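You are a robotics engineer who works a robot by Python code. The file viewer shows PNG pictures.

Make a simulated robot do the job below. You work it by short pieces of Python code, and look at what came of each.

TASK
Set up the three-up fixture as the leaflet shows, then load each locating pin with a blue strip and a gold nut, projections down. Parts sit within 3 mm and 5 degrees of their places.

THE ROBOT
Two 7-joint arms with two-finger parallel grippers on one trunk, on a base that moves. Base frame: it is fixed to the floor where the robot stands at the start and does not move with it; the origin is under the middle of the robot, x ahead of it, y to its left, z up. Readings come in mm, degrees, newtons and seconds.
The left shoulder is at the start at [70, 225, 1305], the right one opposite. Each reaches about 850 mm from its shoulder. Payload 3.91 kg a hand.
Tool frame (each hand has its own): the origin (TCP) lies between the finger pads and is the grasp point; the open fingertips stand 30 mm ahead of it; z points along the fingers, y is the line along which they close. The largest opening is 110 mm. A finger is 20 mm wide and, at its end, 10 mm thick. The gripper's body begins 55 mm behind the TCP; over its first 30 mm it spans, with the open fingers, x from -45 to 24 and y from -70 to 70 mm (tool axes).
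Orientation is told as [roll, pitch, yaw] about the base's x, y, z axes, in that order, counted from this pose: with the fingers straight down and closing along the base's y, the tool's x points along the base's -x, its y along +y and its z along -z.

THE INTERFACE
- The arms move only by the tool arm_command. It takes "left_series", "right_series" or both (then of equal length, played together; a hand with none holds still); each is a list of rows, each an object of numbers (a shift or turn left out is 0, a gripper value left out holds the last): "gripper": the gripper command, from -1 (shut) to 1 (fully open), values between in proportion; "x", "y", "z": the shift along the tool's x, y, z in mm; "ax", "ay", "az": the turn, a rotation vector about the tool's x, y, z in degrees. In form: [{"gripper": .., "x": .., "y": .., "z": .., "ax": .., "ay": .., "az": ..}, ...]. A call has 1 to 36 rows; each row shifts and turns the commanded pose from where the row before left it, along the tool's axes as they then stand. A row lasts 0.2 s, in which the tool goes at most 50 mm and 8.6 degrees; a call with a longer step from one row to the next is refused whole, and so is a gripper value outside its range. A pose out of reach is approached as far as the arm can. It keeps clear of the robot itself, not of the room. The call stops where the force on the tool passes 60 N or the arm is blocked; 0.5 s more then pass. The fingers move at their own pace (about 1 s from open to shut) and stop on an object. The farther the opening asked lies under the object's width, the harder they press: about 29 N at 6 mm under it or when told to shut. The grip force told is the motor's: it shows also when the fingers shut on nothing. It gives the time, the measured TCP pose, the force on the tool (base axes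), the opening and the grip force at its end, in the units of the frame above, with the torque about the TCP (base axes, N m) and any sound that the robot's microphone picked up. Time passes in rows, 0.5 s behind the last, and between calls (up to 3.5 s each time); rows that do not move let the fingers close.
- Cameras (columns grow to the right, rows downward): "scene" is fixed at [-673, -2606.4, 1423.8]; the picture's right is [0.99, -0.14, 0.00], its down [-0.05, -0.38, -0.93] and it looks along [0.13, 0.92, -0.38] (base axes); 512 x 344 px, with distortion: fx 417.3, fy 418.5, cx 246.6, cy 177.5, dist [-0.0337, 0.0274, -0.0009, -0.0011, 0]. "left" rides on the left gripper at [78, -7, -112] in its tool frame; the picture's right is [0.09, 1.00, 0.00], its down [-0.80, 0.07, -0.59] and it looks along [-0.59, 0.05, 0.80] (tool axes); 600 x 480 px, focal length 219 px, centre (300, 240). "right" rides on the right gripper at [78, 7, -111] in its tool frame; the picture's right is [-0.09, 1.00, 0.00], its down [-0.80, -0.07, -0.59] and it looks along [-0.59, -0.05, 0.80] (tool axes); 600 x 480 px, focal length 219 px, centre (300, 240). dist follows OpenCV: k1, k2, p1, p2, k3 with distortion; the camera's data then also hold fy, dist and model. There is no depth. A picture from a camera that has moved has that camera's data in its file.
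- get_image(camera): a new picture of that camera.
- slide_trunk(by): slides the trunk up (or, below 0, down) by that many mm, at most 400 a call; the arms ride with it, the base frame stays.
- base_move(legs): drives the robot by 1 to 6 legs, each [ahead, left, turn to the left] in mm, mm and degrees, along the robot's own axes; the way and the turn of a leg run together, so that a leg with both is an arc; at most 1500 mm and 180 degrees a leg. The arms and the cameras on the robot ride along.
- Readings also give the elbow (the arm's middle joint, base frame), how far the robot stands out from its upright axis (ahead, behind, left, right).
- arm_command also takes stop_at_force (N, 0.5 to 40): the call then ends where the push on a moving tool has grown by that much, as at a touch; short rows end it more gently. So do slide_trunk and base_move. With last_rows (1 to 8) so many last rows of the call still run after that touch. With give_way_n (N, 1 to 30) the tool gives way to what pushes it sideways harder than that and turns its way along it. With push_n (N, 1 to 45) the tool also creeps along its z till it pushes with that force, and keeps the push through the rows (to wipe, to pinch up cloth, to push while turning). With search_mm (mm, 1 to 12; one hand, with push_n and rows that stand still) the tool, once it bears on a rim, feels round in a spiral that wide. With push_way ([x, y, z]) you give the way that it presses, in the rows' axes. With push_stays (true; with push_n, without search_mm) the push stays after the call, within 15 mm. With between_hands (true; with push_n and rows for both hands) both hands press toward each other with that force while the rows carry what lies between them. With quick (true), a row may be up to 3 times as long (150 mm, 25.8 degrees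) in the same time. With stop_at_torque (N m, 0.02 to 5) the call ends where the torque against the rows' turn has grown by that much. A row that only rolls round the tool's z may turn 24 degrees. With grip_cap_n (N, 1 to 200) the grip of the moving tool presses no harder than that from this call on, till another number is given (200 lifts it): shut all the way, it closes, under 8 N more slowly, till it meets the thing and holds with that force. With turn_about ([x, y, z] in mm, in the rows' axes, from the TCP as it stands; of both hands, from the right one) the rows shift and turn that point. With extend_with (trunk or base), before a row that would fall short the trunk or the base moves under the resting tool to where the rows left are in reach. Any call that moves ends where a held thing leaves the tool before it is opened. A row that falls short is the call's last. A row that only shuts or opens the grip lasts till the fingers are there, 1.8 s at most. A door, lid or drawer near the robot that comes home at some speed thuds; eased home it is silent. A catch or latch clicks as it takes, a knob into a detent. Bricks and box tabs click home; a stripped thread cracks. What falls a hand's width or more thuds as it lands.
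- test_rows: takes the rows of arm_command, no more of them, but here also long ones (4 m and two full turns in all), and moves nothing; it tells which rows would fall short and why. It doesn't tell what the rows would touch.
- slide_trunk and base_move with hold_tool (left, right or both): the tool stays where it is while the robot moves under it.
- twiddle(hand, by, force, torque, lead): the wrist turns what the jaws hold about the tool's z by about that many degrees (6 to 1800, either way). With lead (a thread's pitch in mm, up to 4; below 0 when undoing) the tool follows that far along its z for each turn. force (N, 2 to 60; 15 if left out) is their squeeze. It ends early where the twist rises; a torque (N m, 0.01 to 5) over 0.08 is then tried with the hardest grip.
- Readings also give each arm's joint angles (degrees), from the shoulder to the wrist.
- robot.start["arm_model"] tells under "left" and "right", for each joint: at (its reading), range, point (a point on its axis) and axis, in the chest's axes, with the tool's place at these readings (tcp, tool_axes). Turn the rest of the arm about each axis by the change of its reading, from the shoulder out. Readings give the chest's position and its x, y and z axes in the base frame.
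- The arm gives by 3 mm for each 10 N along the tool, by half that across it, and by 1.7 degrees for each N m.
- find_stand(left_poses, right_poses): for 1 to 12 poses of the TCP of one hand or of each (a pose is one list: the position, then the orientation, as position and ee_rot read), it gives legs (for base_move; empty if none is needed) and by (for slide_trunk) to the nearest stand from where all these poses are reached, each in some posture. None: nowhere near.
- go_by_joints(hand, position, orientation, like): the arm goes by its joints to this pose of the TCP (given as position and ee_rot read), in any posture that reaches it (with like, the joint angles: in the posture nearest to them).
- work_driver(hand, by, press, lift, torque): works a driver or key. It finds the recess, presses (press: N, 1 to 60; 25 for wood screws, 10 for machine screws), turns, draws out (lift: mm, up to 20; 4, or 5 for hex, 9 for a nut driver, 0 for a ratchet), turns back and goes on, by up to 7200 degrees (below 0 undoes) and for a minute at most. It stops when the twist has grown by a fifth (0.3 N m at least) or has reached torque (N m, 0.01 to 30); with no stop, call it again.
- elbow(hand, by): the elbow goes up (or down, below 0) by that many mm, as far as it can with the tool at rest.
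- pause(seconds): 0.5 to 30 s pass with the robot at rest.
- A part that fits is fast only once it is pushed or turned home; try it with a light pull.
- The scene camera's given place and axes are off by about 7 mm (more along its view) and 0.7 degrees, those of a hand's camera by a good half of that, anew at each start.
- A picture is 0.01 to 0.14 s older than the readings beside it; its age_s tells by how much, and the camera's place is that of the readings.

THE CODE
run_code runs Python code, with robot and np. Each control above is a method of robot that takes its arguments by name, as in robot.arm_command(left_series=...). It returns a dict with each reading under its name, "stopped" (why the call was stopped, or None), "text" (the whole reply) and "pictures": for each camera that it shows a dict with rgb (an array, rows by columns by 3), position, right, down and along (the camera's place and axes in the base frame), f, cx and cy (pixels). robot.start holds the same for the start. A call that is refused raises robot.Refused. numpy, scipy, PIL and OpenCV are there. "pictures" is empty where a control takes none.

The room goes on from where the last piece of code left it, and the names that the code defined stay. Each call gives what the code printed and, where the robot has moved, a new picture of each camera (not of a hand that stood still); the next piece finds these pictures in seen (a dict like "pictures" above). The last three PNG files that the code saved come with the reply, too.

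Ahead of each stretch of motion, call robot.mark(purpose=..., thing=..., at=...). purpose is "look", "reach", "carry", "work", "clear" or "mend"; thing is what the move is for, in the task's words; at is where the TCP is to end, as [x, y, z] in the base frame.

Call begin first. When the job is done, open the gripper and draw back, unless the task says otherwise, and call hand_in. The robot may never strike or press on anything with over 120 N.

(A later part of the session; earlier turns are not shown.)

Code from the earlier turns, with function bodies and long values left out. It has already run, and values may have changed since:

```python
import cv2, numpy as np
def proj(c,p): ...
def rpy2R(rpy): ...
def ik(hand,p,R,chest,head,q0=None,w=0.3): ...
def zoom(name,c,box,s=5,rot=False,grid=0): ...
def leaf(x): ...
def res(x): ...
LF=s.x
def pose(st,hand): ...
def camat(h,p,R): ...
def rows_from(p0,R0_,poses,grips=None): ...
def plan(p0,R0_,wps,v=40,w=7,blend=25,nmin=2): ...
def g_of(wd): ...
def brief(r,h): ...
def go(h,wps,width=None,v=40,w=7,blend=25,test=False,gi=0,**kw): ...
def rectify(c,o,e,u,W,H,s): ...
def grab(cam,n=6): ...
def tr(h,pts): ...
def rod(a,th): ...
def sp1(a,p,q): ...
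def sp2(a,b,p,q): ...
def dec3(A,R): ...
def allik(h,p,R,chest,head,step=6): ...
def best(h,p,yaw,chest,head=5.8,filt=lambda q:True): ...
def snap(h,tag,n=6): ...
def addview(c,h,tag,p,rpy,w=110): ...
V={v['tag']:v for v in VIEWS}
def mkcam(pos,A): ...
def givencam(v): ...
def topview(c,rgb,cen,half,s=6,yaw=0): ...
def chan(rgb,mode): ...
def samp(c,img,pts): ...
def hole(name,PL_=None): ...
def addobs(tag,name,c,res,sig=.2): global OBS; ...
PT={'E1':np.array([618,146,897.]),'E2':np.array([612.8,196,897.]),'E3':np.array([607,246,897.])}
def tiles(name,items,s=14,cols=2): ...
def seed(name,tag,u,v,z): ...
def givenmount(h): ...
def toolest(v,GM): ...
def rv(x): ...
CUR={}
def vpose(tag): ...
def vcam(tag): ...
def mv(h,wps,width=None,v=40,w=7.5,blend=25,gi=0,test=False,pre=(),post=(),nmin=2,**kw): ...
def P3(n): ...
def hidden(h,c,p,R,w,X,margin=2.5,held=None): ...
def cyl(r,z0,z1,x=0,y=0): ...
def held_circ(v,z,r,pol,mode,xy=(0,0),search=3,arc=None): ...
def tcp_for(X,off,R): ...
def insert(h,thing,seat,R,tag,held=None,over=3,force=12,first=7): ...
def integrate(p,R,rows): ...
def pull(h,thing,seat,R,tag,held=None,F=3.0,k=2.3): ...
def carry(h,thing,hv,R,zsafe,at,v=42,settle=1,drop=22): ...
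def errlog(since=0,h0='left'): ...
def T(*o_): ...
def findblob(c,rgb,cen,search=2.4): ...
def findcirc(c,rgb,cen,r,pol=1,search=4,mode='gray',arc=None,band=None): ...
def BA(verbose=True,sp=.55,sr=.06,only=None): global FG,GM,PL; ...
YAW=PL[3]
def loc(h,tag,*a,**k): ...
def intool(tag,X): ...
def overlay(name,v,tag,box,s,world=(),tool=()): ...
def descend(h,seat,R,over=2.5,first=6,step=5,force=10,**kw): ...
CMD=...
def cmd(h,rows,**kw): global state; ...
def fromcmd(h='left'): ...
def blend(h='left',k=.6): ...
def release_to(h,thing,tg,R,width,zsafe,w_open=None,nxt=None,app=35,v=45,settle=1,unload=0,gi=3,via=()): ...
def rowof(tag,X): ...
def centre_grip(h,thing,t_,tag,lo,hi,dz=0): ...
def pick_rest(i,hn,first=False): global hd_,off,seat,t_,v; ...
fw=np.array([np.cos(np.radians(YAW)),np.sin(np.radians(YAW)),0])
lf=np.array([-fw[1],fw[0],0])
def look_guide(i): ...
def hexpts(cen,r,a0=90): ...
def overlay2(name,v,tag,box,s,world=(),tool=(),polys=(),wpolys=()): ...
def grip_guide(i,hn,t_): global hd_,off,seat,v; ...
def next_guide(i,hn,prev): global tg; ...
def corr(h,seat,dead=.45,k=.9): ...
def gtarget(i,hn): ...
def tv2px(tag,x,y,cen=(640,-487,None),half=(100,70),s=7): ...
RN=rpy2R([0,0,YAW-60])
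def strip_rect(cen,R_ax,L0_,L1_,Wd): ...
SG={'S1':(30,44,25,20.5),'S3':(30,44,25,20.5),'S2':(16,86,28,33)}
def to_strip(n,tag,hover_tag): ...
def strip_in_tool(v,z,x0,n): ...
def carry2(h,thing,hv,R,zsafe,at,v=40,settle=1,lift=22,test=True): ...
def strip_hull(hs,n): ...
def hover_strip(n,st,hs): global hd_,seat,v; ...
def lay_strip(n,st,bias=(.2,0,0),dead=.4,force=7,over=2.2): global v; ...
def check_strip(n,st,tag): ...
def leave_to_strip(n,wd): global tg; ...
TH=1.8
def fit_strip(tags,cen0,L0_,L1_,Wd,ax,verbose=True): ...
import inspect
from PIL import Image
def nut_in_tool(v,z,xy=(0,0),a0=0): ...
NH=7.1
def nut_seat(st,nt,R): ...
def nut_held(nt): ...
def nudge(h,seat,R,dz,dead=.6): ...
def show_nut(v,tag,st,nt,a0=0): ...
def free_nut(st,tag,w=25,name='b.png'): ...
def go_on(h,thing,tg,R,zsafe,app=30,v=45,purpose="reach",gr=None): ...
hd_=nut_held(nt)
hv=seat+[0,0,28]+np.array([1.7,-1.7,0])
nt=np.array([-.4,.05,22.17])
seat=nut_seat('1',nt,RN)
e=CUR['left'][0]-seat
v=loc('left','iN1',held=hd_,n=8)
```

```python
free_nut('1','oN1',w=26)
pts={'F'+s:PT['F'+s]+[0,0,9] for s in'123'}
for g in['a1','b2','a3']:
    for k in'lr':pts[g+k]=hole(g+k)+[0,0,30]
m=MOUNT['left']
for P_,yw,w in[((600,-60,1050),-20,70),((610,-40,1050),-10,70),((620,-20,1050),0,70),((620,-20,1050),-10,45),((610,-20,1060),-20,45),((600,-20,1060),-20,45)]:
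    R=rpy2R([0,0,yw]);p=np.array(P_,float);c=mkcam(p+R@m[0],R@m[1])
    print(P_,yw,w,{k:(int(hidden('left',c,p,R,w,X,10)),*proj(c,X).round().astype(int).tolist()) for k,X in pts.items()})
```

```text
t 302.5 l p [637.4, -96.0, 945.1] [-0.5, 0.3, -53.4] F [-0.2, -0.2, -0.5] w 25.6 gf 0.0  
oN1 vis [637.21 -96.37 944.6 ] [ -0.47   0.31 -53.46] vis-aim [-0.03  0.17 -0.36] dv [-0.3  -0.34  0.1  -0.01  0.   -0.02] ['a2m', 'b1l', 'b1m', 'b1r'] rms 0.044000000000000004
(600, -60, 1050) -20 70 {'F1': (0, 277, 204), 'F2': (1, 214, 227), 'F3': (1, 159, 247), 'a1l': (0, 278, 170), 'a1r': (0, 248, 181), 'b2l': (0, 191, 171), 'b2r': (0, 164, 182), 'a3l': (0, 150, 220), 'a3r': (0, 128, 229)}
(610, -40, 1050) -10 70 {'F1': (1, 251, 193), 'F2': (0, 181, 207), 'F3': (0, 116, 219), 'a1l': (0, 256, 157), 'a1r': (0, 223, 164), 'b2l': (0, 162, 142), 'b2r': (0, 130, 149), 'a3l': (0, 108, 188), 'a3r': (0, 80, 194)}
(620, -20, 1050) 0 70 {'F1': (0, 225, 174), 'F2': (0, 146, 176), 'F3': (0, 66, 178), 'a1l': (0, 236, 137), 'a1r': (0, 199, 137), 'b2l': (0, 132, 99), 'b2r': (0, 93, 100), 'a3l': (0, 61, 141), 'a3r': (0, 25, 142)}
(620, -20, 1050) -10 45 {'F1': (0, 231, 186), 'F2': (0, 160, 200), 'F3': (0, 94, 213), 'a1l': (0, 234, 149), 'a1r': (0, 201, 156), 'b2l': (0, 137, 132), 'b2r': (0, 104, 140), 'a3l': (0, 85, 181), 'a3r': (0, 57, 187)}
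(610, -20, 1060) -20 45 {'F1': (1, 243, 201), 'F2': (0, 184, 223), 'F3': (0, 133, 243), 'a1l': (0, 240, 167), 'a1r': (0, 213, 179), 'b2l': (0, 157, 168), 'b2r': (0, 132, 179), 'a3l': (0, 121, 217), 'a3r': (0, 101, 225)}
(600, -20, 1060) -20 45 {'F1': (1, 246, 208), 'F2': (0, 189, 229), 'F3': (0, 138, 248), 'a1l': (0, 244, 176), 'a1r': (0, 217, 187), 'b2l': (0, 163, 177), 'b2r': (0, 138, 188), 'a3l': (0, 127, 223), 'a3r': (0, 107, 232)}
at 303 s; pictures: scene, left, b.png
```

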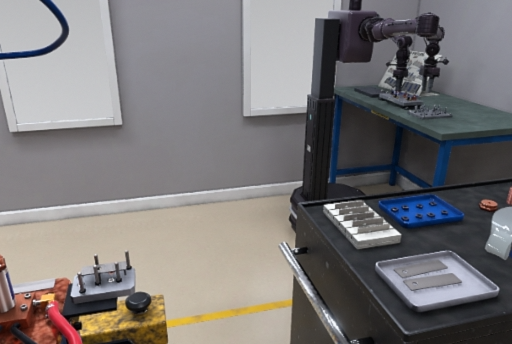

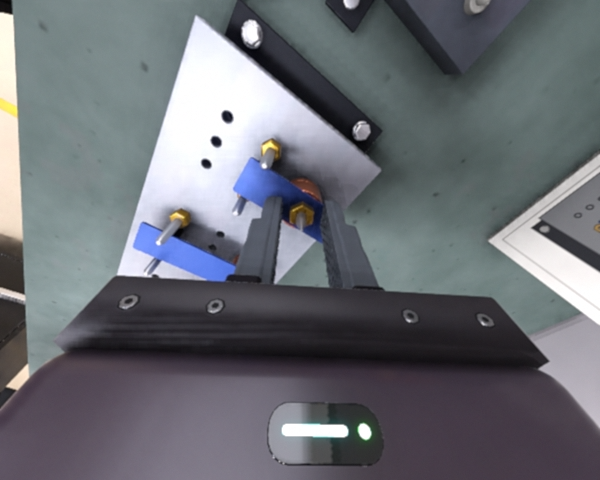

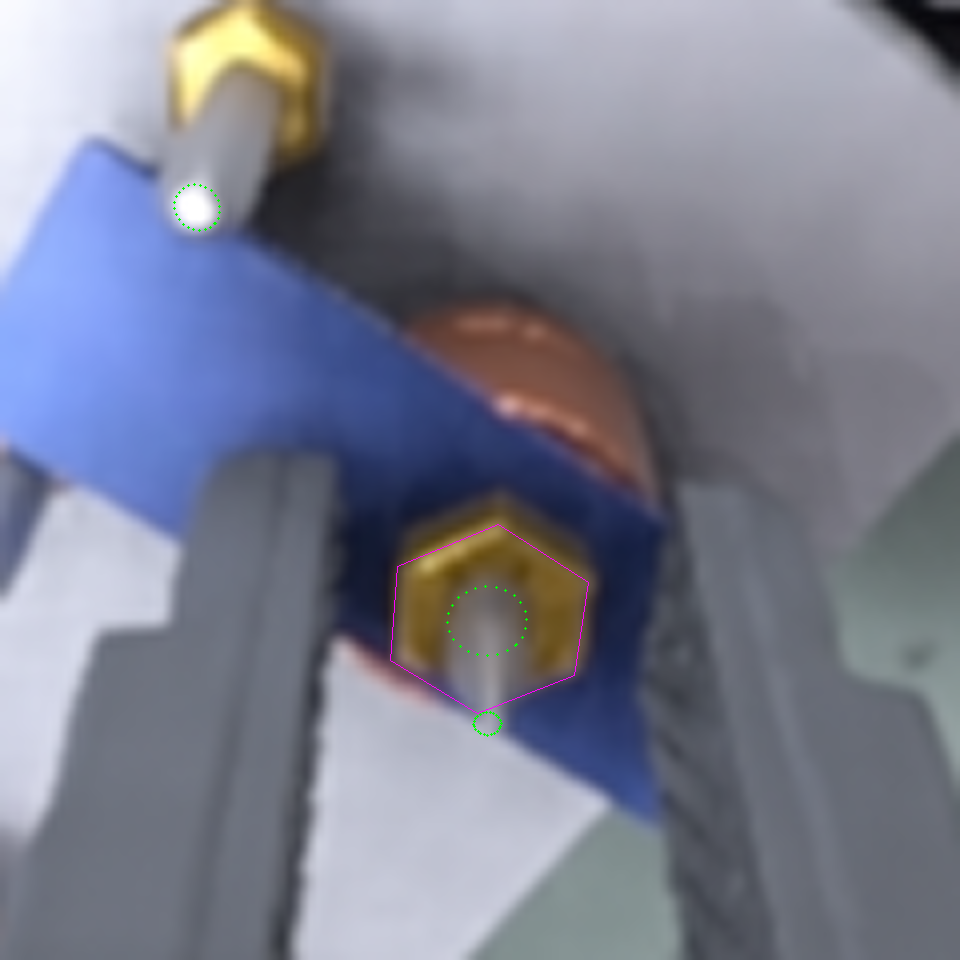

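```python
tg=np.array([612,-8,1055.]);Rf=rpy2R([0,0,-10])
robot.mark(purpose="clear",thing="gold nut",at=tg.tolist())
p,R=CMD['left'];p2=p+[0,0,22]
ps=[(p+[0,0,6],R),(p2,R)]+plan(p2,R,[(np.r_[p[:2],1005],R),(tg,Rf)],35,7.5,22)
gr=[None]*len(ps);gr[3]=g_of(45)
rows=rows_from(p,R,ps,gr)+[{}]
t=robot.test_rows(left_series=rows)['text'];print(len(rows),t);assert 'every row' in t
r=cmd('left',rows);CUR['left']=CMD['left']
v=loc('left','fin',n=12)
W=[];WP=[]
for st,n,g in(('1','S1','a1'),('2','S2','b2'),('3','S3','a3')):
    top=PT['F'+st]+[0,0,TH-.2+NH]
    W+=[(PT['F'+st]+[0,0,23.7],1)]+[(hole(g+k)+[0,0,37],1.5) for k in'lr']
    n_=n if n in SG else list(SG)[0]
    WP+=[hexpts(top,8.8,YAW),strip_rect(PT['F'+st]+[0,0,TH],(-fw,lf),SG[n_][0]-1,SG[n_][1],SG[n_][2])]
overlay2('a.png',v,'fin',(20,95,280,260),6,W,wpolys=WP)
Image.fromarray(np.clip(v['rgb'],0,255).astype(np.uint8)).crop((20,95,280,260)).resize((1560,990),Image.BICUBIC).save('b.png')
print(SG.keys())
```

```text
12 every row is in reach
t 305.3 l p [608.7, -5.9, 1052.7] [-0.3, -0.1, -10.1] F [-0.2, -0.2, -0.5] w 44.7 gf 0.0  
fin vis [ 609.47   -5.85 1052.41] [ -0.33  -0.09 -10.05] vis-aim [-2.53  2.15 -2.59] dv [ 0.35 -0.03 -0.05  0.02 -0.04  0.06] ['a2l', 'a2m', 'b1l', 'b1m', 'b1r', 'RH1', 'RP1', 'RP2', 'RP3', 'RB1', 'RG1', 'RG2', 'RG3', 'RG4'] rms 0.118
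dict_keys(['S1', 'S3', 'S2'])
at 305 s; pictures: scene, left, a.png, b.png
```

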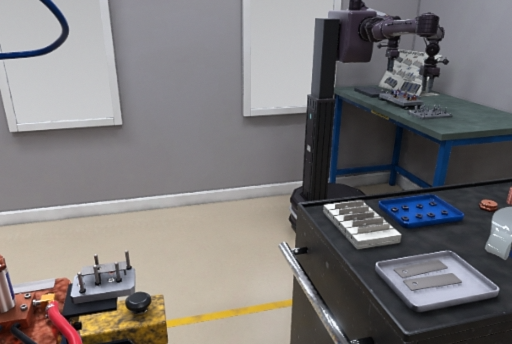

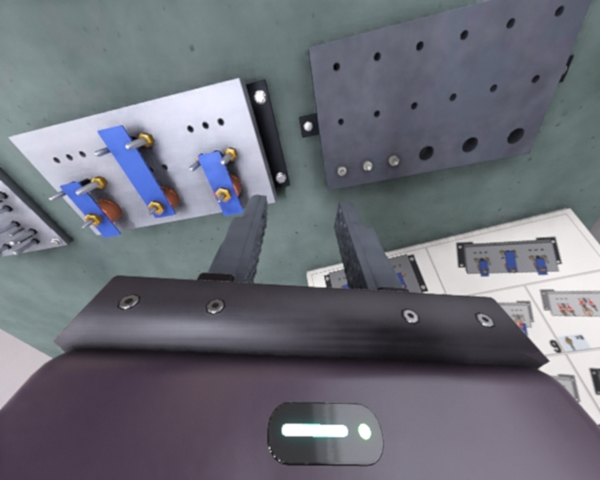

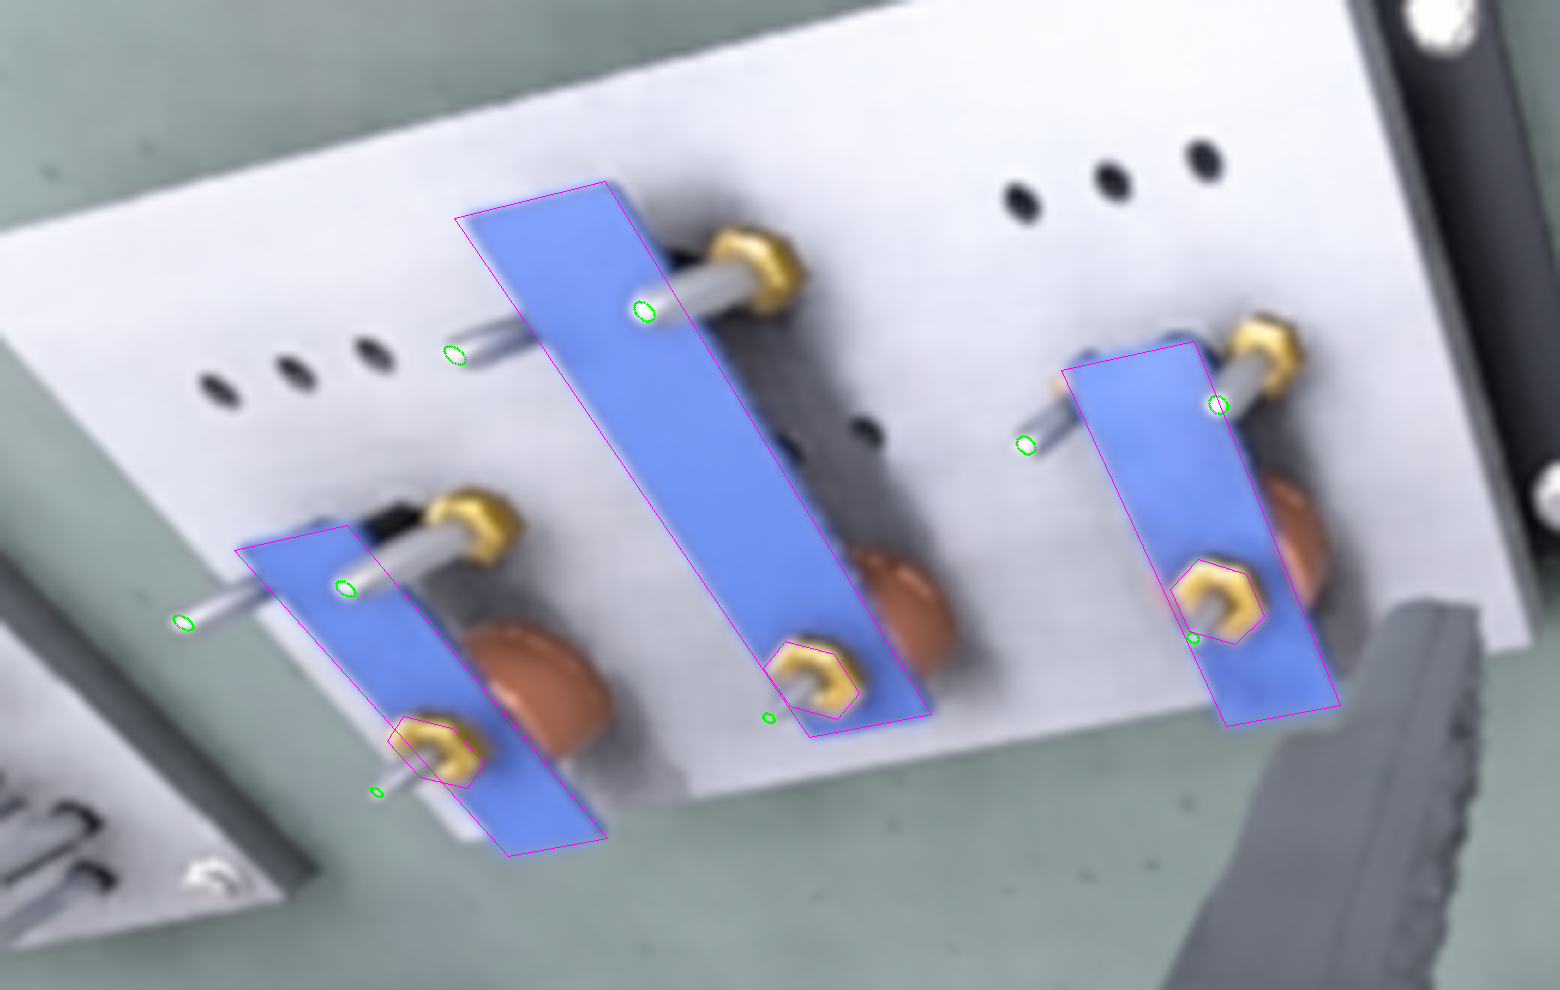

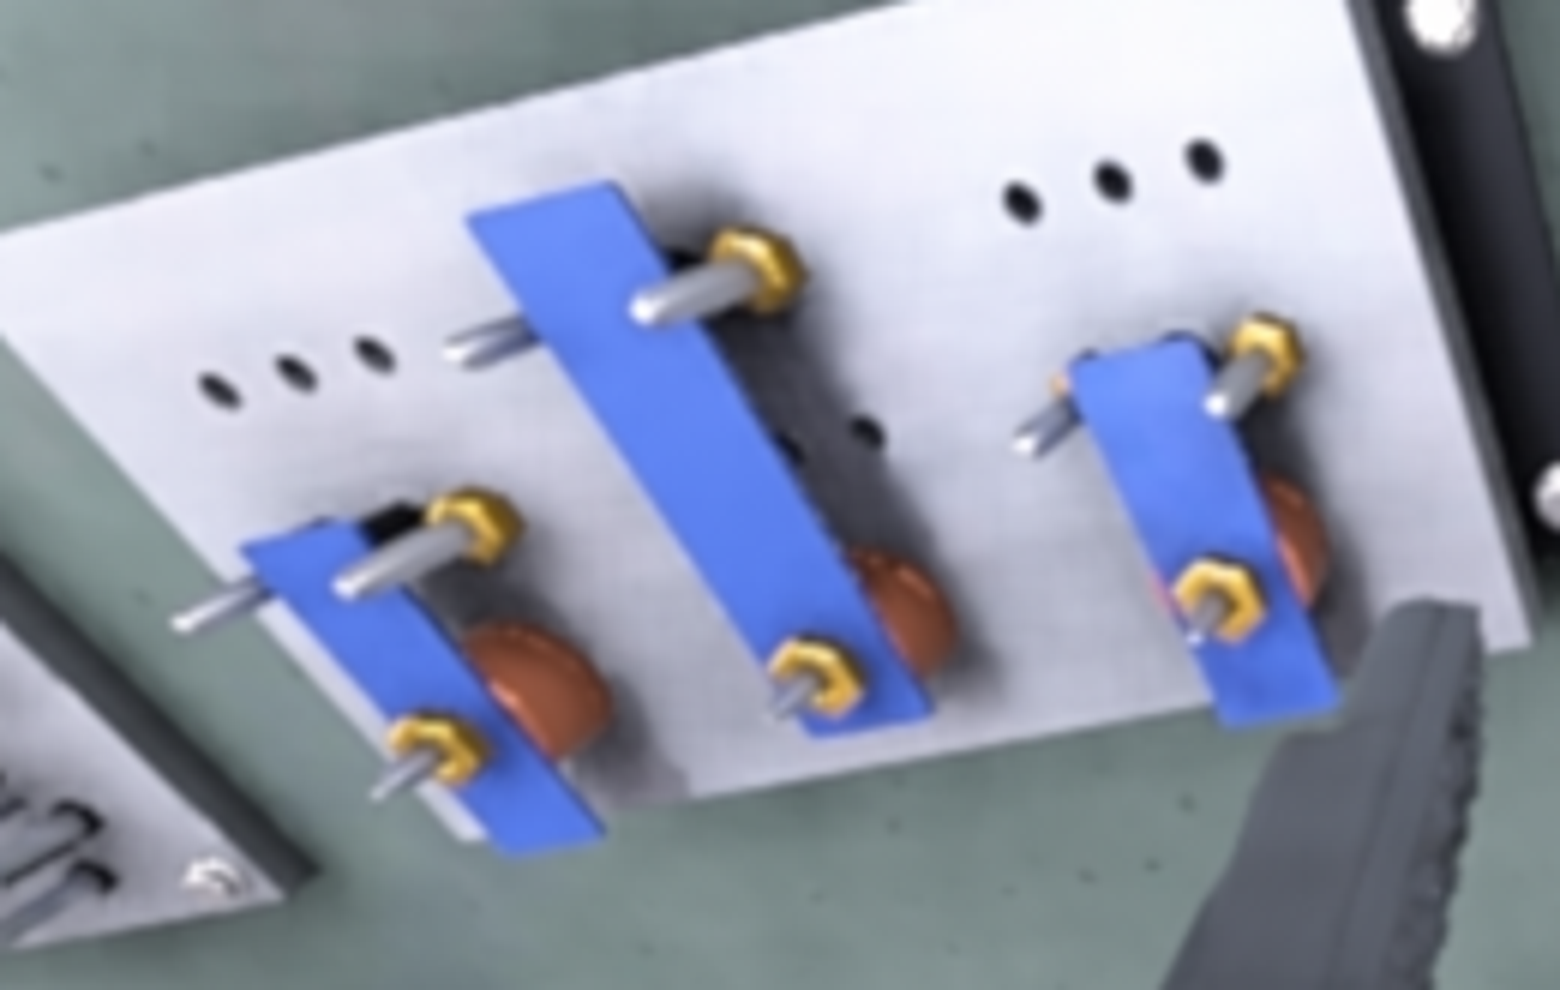

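```python
import os,glob
print(list(V.keys()))
print(sorted(glob.glob('*.png')))
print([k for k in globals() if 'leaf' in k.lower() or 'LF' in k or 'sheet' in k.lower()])
a=topview(vcam('fin'),V['fin']['rgb'],np.r_[PT['F2'][:2]-25*fw[:2],915.3],(75,135),5,YAW)
Image.fromarray(a).save('a.png')
vr=snap('right','finR',8)
Image.fromarray(np.clip(vr['rgb'],0,255).astype(np.uint8)).crop((0,0,380,260)).resize((1520,1040),Image.BICUBIC).save('b.png')
```

```text
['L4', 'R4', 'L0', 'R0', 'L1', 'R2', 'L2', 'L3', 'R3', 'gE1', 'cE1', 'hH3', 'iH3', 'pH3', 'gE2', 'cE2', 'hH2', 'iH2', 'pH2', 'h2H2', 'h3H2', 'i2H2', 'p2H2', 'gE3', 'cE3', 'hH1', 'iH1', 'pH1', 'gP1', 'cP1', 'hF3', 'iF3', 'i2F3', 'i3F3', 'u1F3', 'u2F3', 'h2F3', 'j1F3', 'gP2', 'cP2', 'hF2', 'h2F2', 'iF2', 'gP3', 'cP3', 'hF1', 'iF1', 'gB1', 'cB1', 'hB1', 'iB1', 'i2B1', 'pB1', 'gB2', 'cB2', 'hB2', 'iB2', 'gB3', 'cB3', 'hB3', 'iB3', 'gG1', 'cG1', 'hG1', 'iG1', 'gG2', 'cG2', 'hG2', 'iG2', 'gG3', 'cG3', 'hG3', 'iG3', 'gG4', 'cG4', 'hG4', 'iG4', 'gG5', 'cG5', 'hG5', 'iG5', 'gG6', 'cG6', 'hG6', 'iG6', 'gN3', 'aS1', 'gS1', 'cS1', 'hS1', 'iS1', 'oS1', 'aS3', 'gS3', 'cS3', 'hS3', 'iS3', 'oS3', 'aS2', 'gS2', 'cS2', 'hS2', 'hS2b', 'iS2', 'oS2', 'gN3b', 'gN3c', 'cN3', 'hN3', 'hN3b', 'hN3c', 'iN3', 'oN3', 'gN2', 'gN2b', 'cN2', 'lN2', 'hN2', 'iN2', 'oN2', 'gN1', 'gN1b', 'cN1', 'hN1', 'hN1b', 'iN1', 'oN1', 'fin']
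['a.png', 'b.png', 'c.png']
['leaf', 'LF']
at 305 s; pictures: a.png, b.png
```

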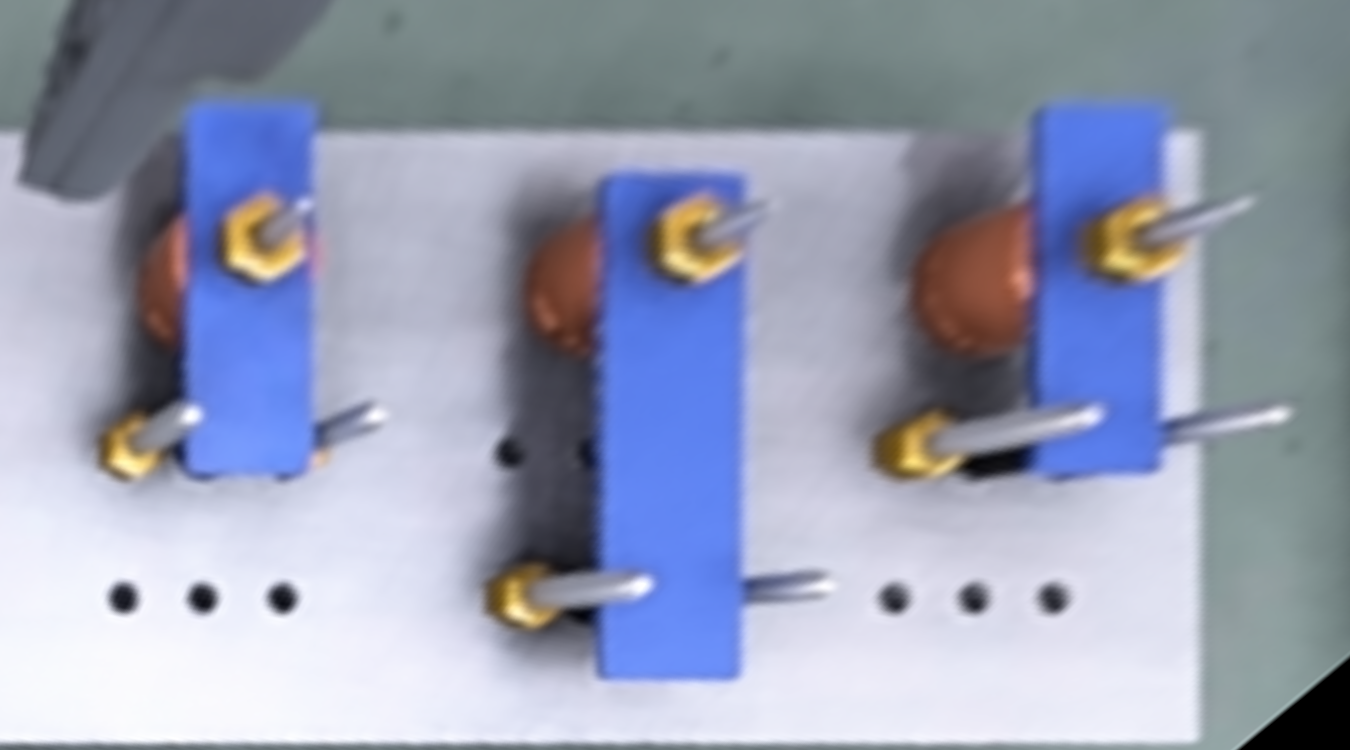

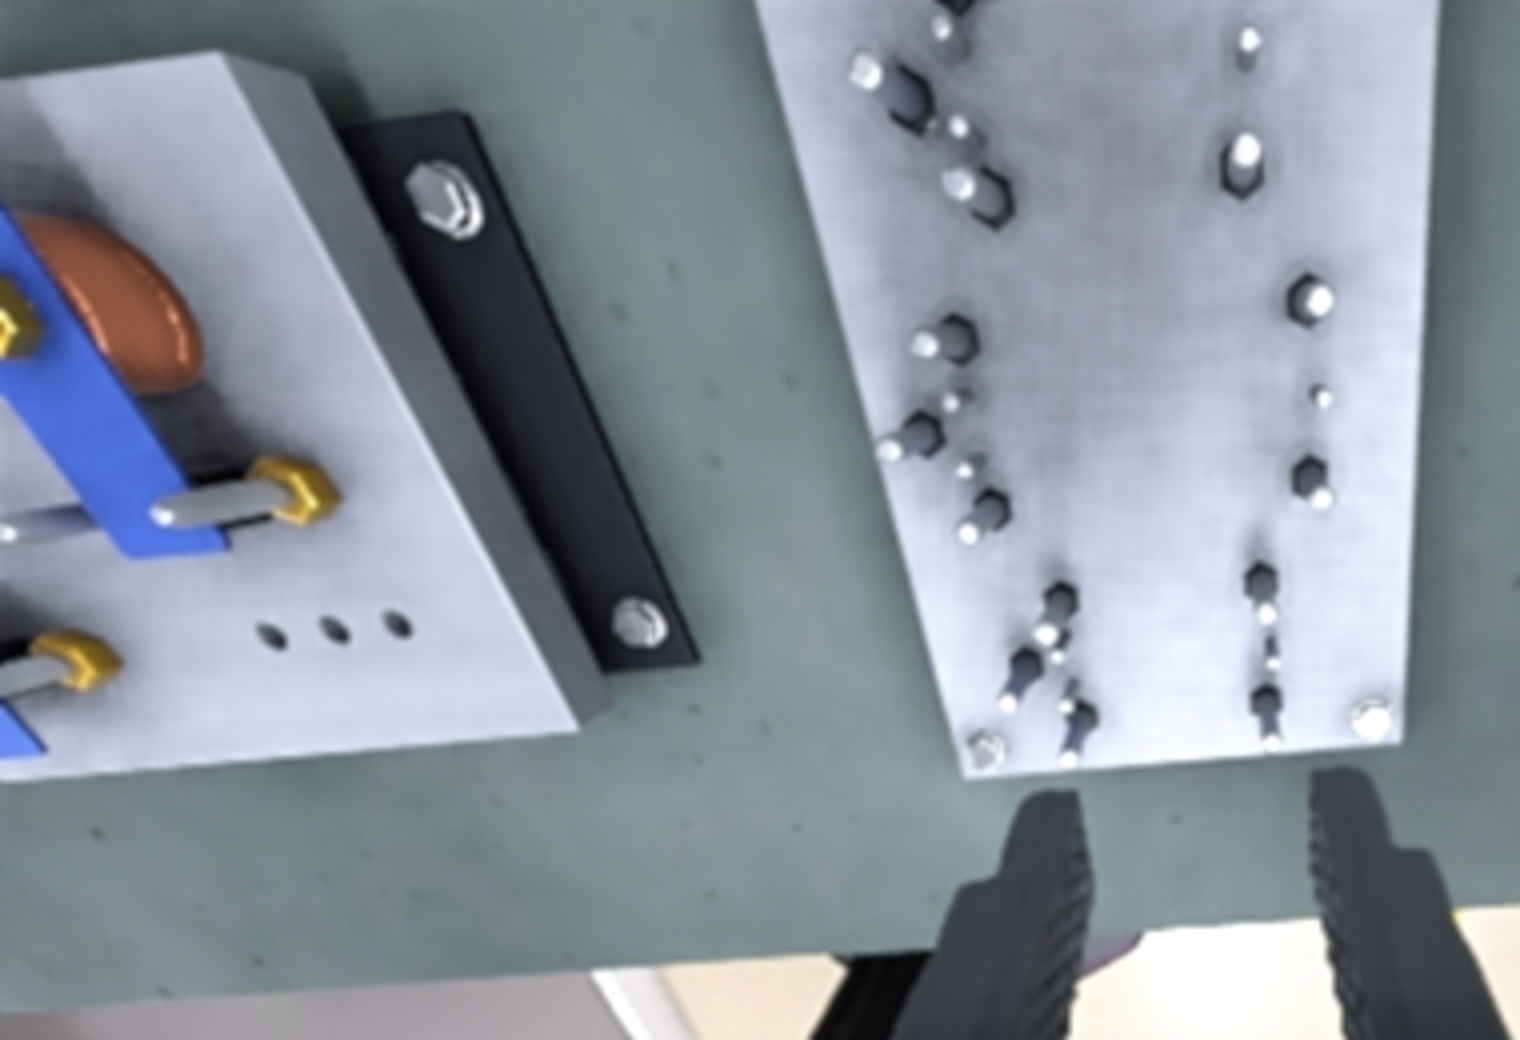

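```python
print(type(leaf),type(LF))
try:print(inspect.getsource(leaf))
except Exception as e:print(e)
print(LF if not hasattr(LF,'shape') or LF.size<50 else LF.shape)
ims=[Image.fromarray(np.clip(V[t]['rgb'],0,255).astype(np.uint8)) for t in['L4','R4','L0','R0','L1','R2','L2','L3','R3']]
S=Image.new('RGB',(1800,1440))
for i,im in enumerate(ims):S.paste(im,(600*(i%3),480*(i//3)))
S.save('a.png')
```

```text
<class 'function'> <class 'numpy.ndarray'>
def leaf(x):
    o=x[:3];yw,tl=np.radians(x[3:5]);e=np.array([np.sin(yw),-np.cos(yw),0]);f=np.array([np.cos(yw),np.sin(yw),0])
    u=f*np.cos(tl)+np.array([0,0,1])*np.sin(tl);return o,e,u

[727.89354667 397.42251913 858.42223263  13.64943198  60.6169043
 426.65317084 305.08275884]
at 305 s; pictures: a.png
```

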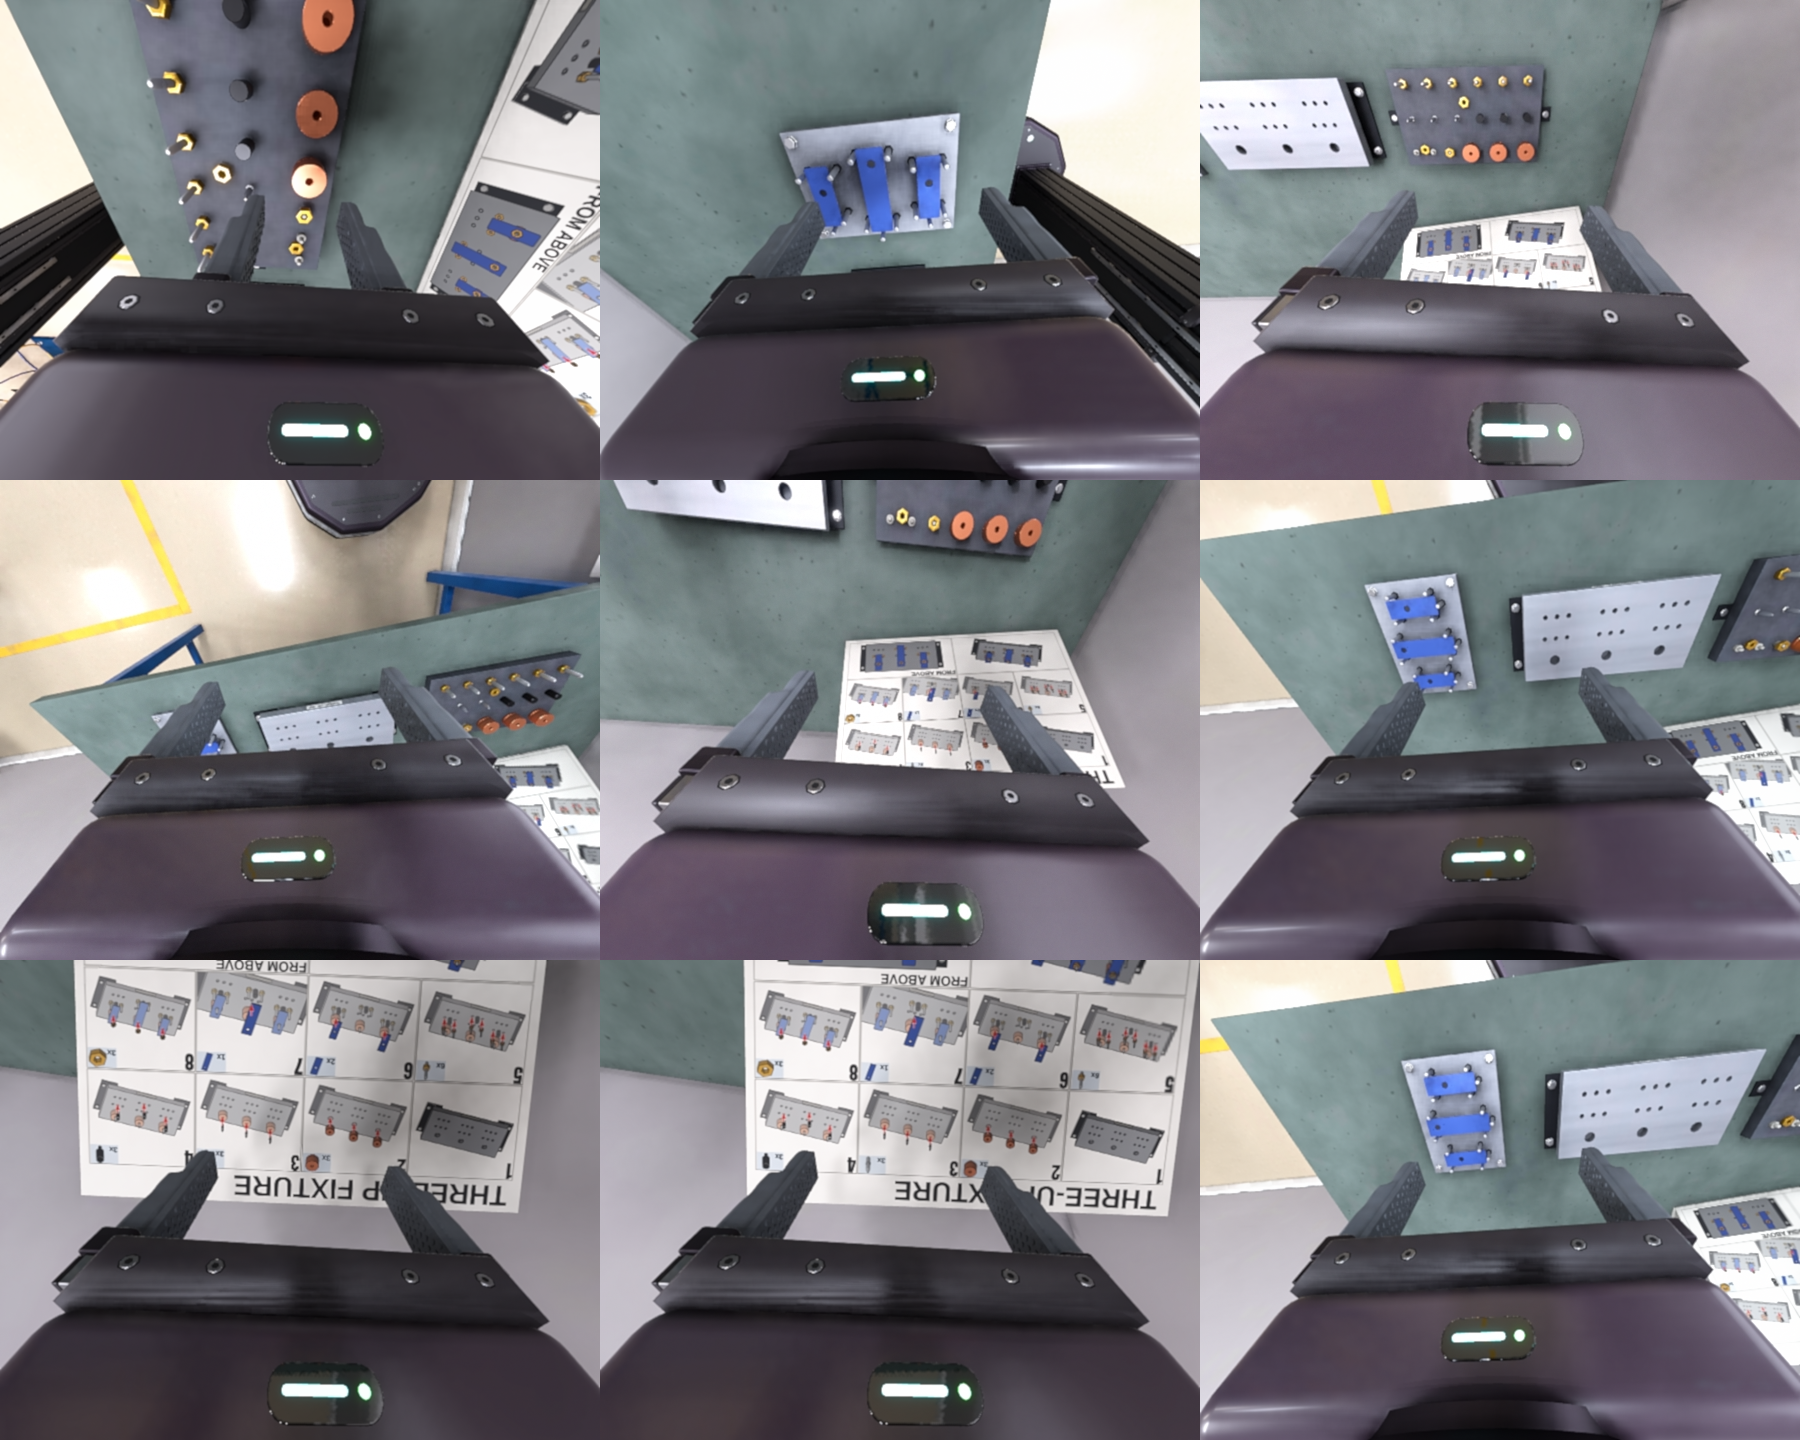

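```python
o,e,u=leaf(LF);s=4
def rect(tag,x0=215,x1=425,y0=0,y1=115):
    a,b=np.meshgrid(np.arange(x0,x1,1/s),np.arange(y1,y0,-1/s));P_=o+a[...,None]*e+b[...,None]*u
    uv=proj(vcam(tag),P_).astype(np.float32)
    return np.clip(cv2.remap(np.asarray(V[tag]['rgb'],np.float32),uv[...,0],uv[...,1],cv2.INTER_CUBIC),0,255).astype(np.uint8)
Image.fromarray(np.vstack([np.hstack([rect('L4'),rect('L1')]),np.hstack([rect('gE2'),rect('gP3')])])).save('a.png')
```

```text
at 305 s; pictures: a.png
```

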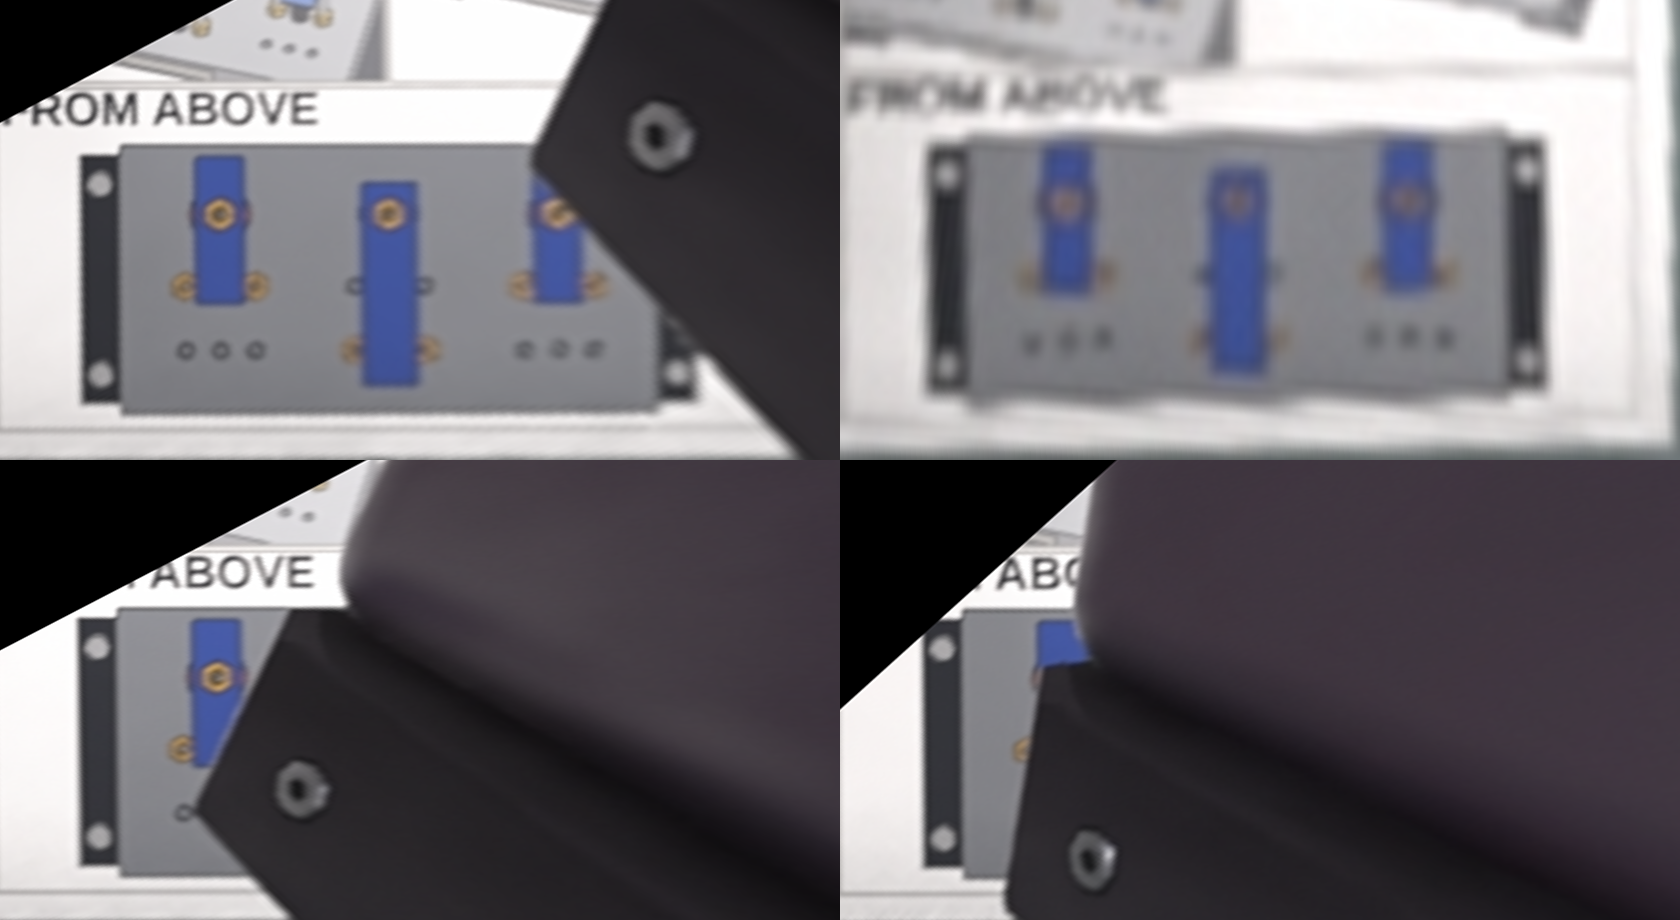

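Request:
hand_in()

```text
Handed in.
```

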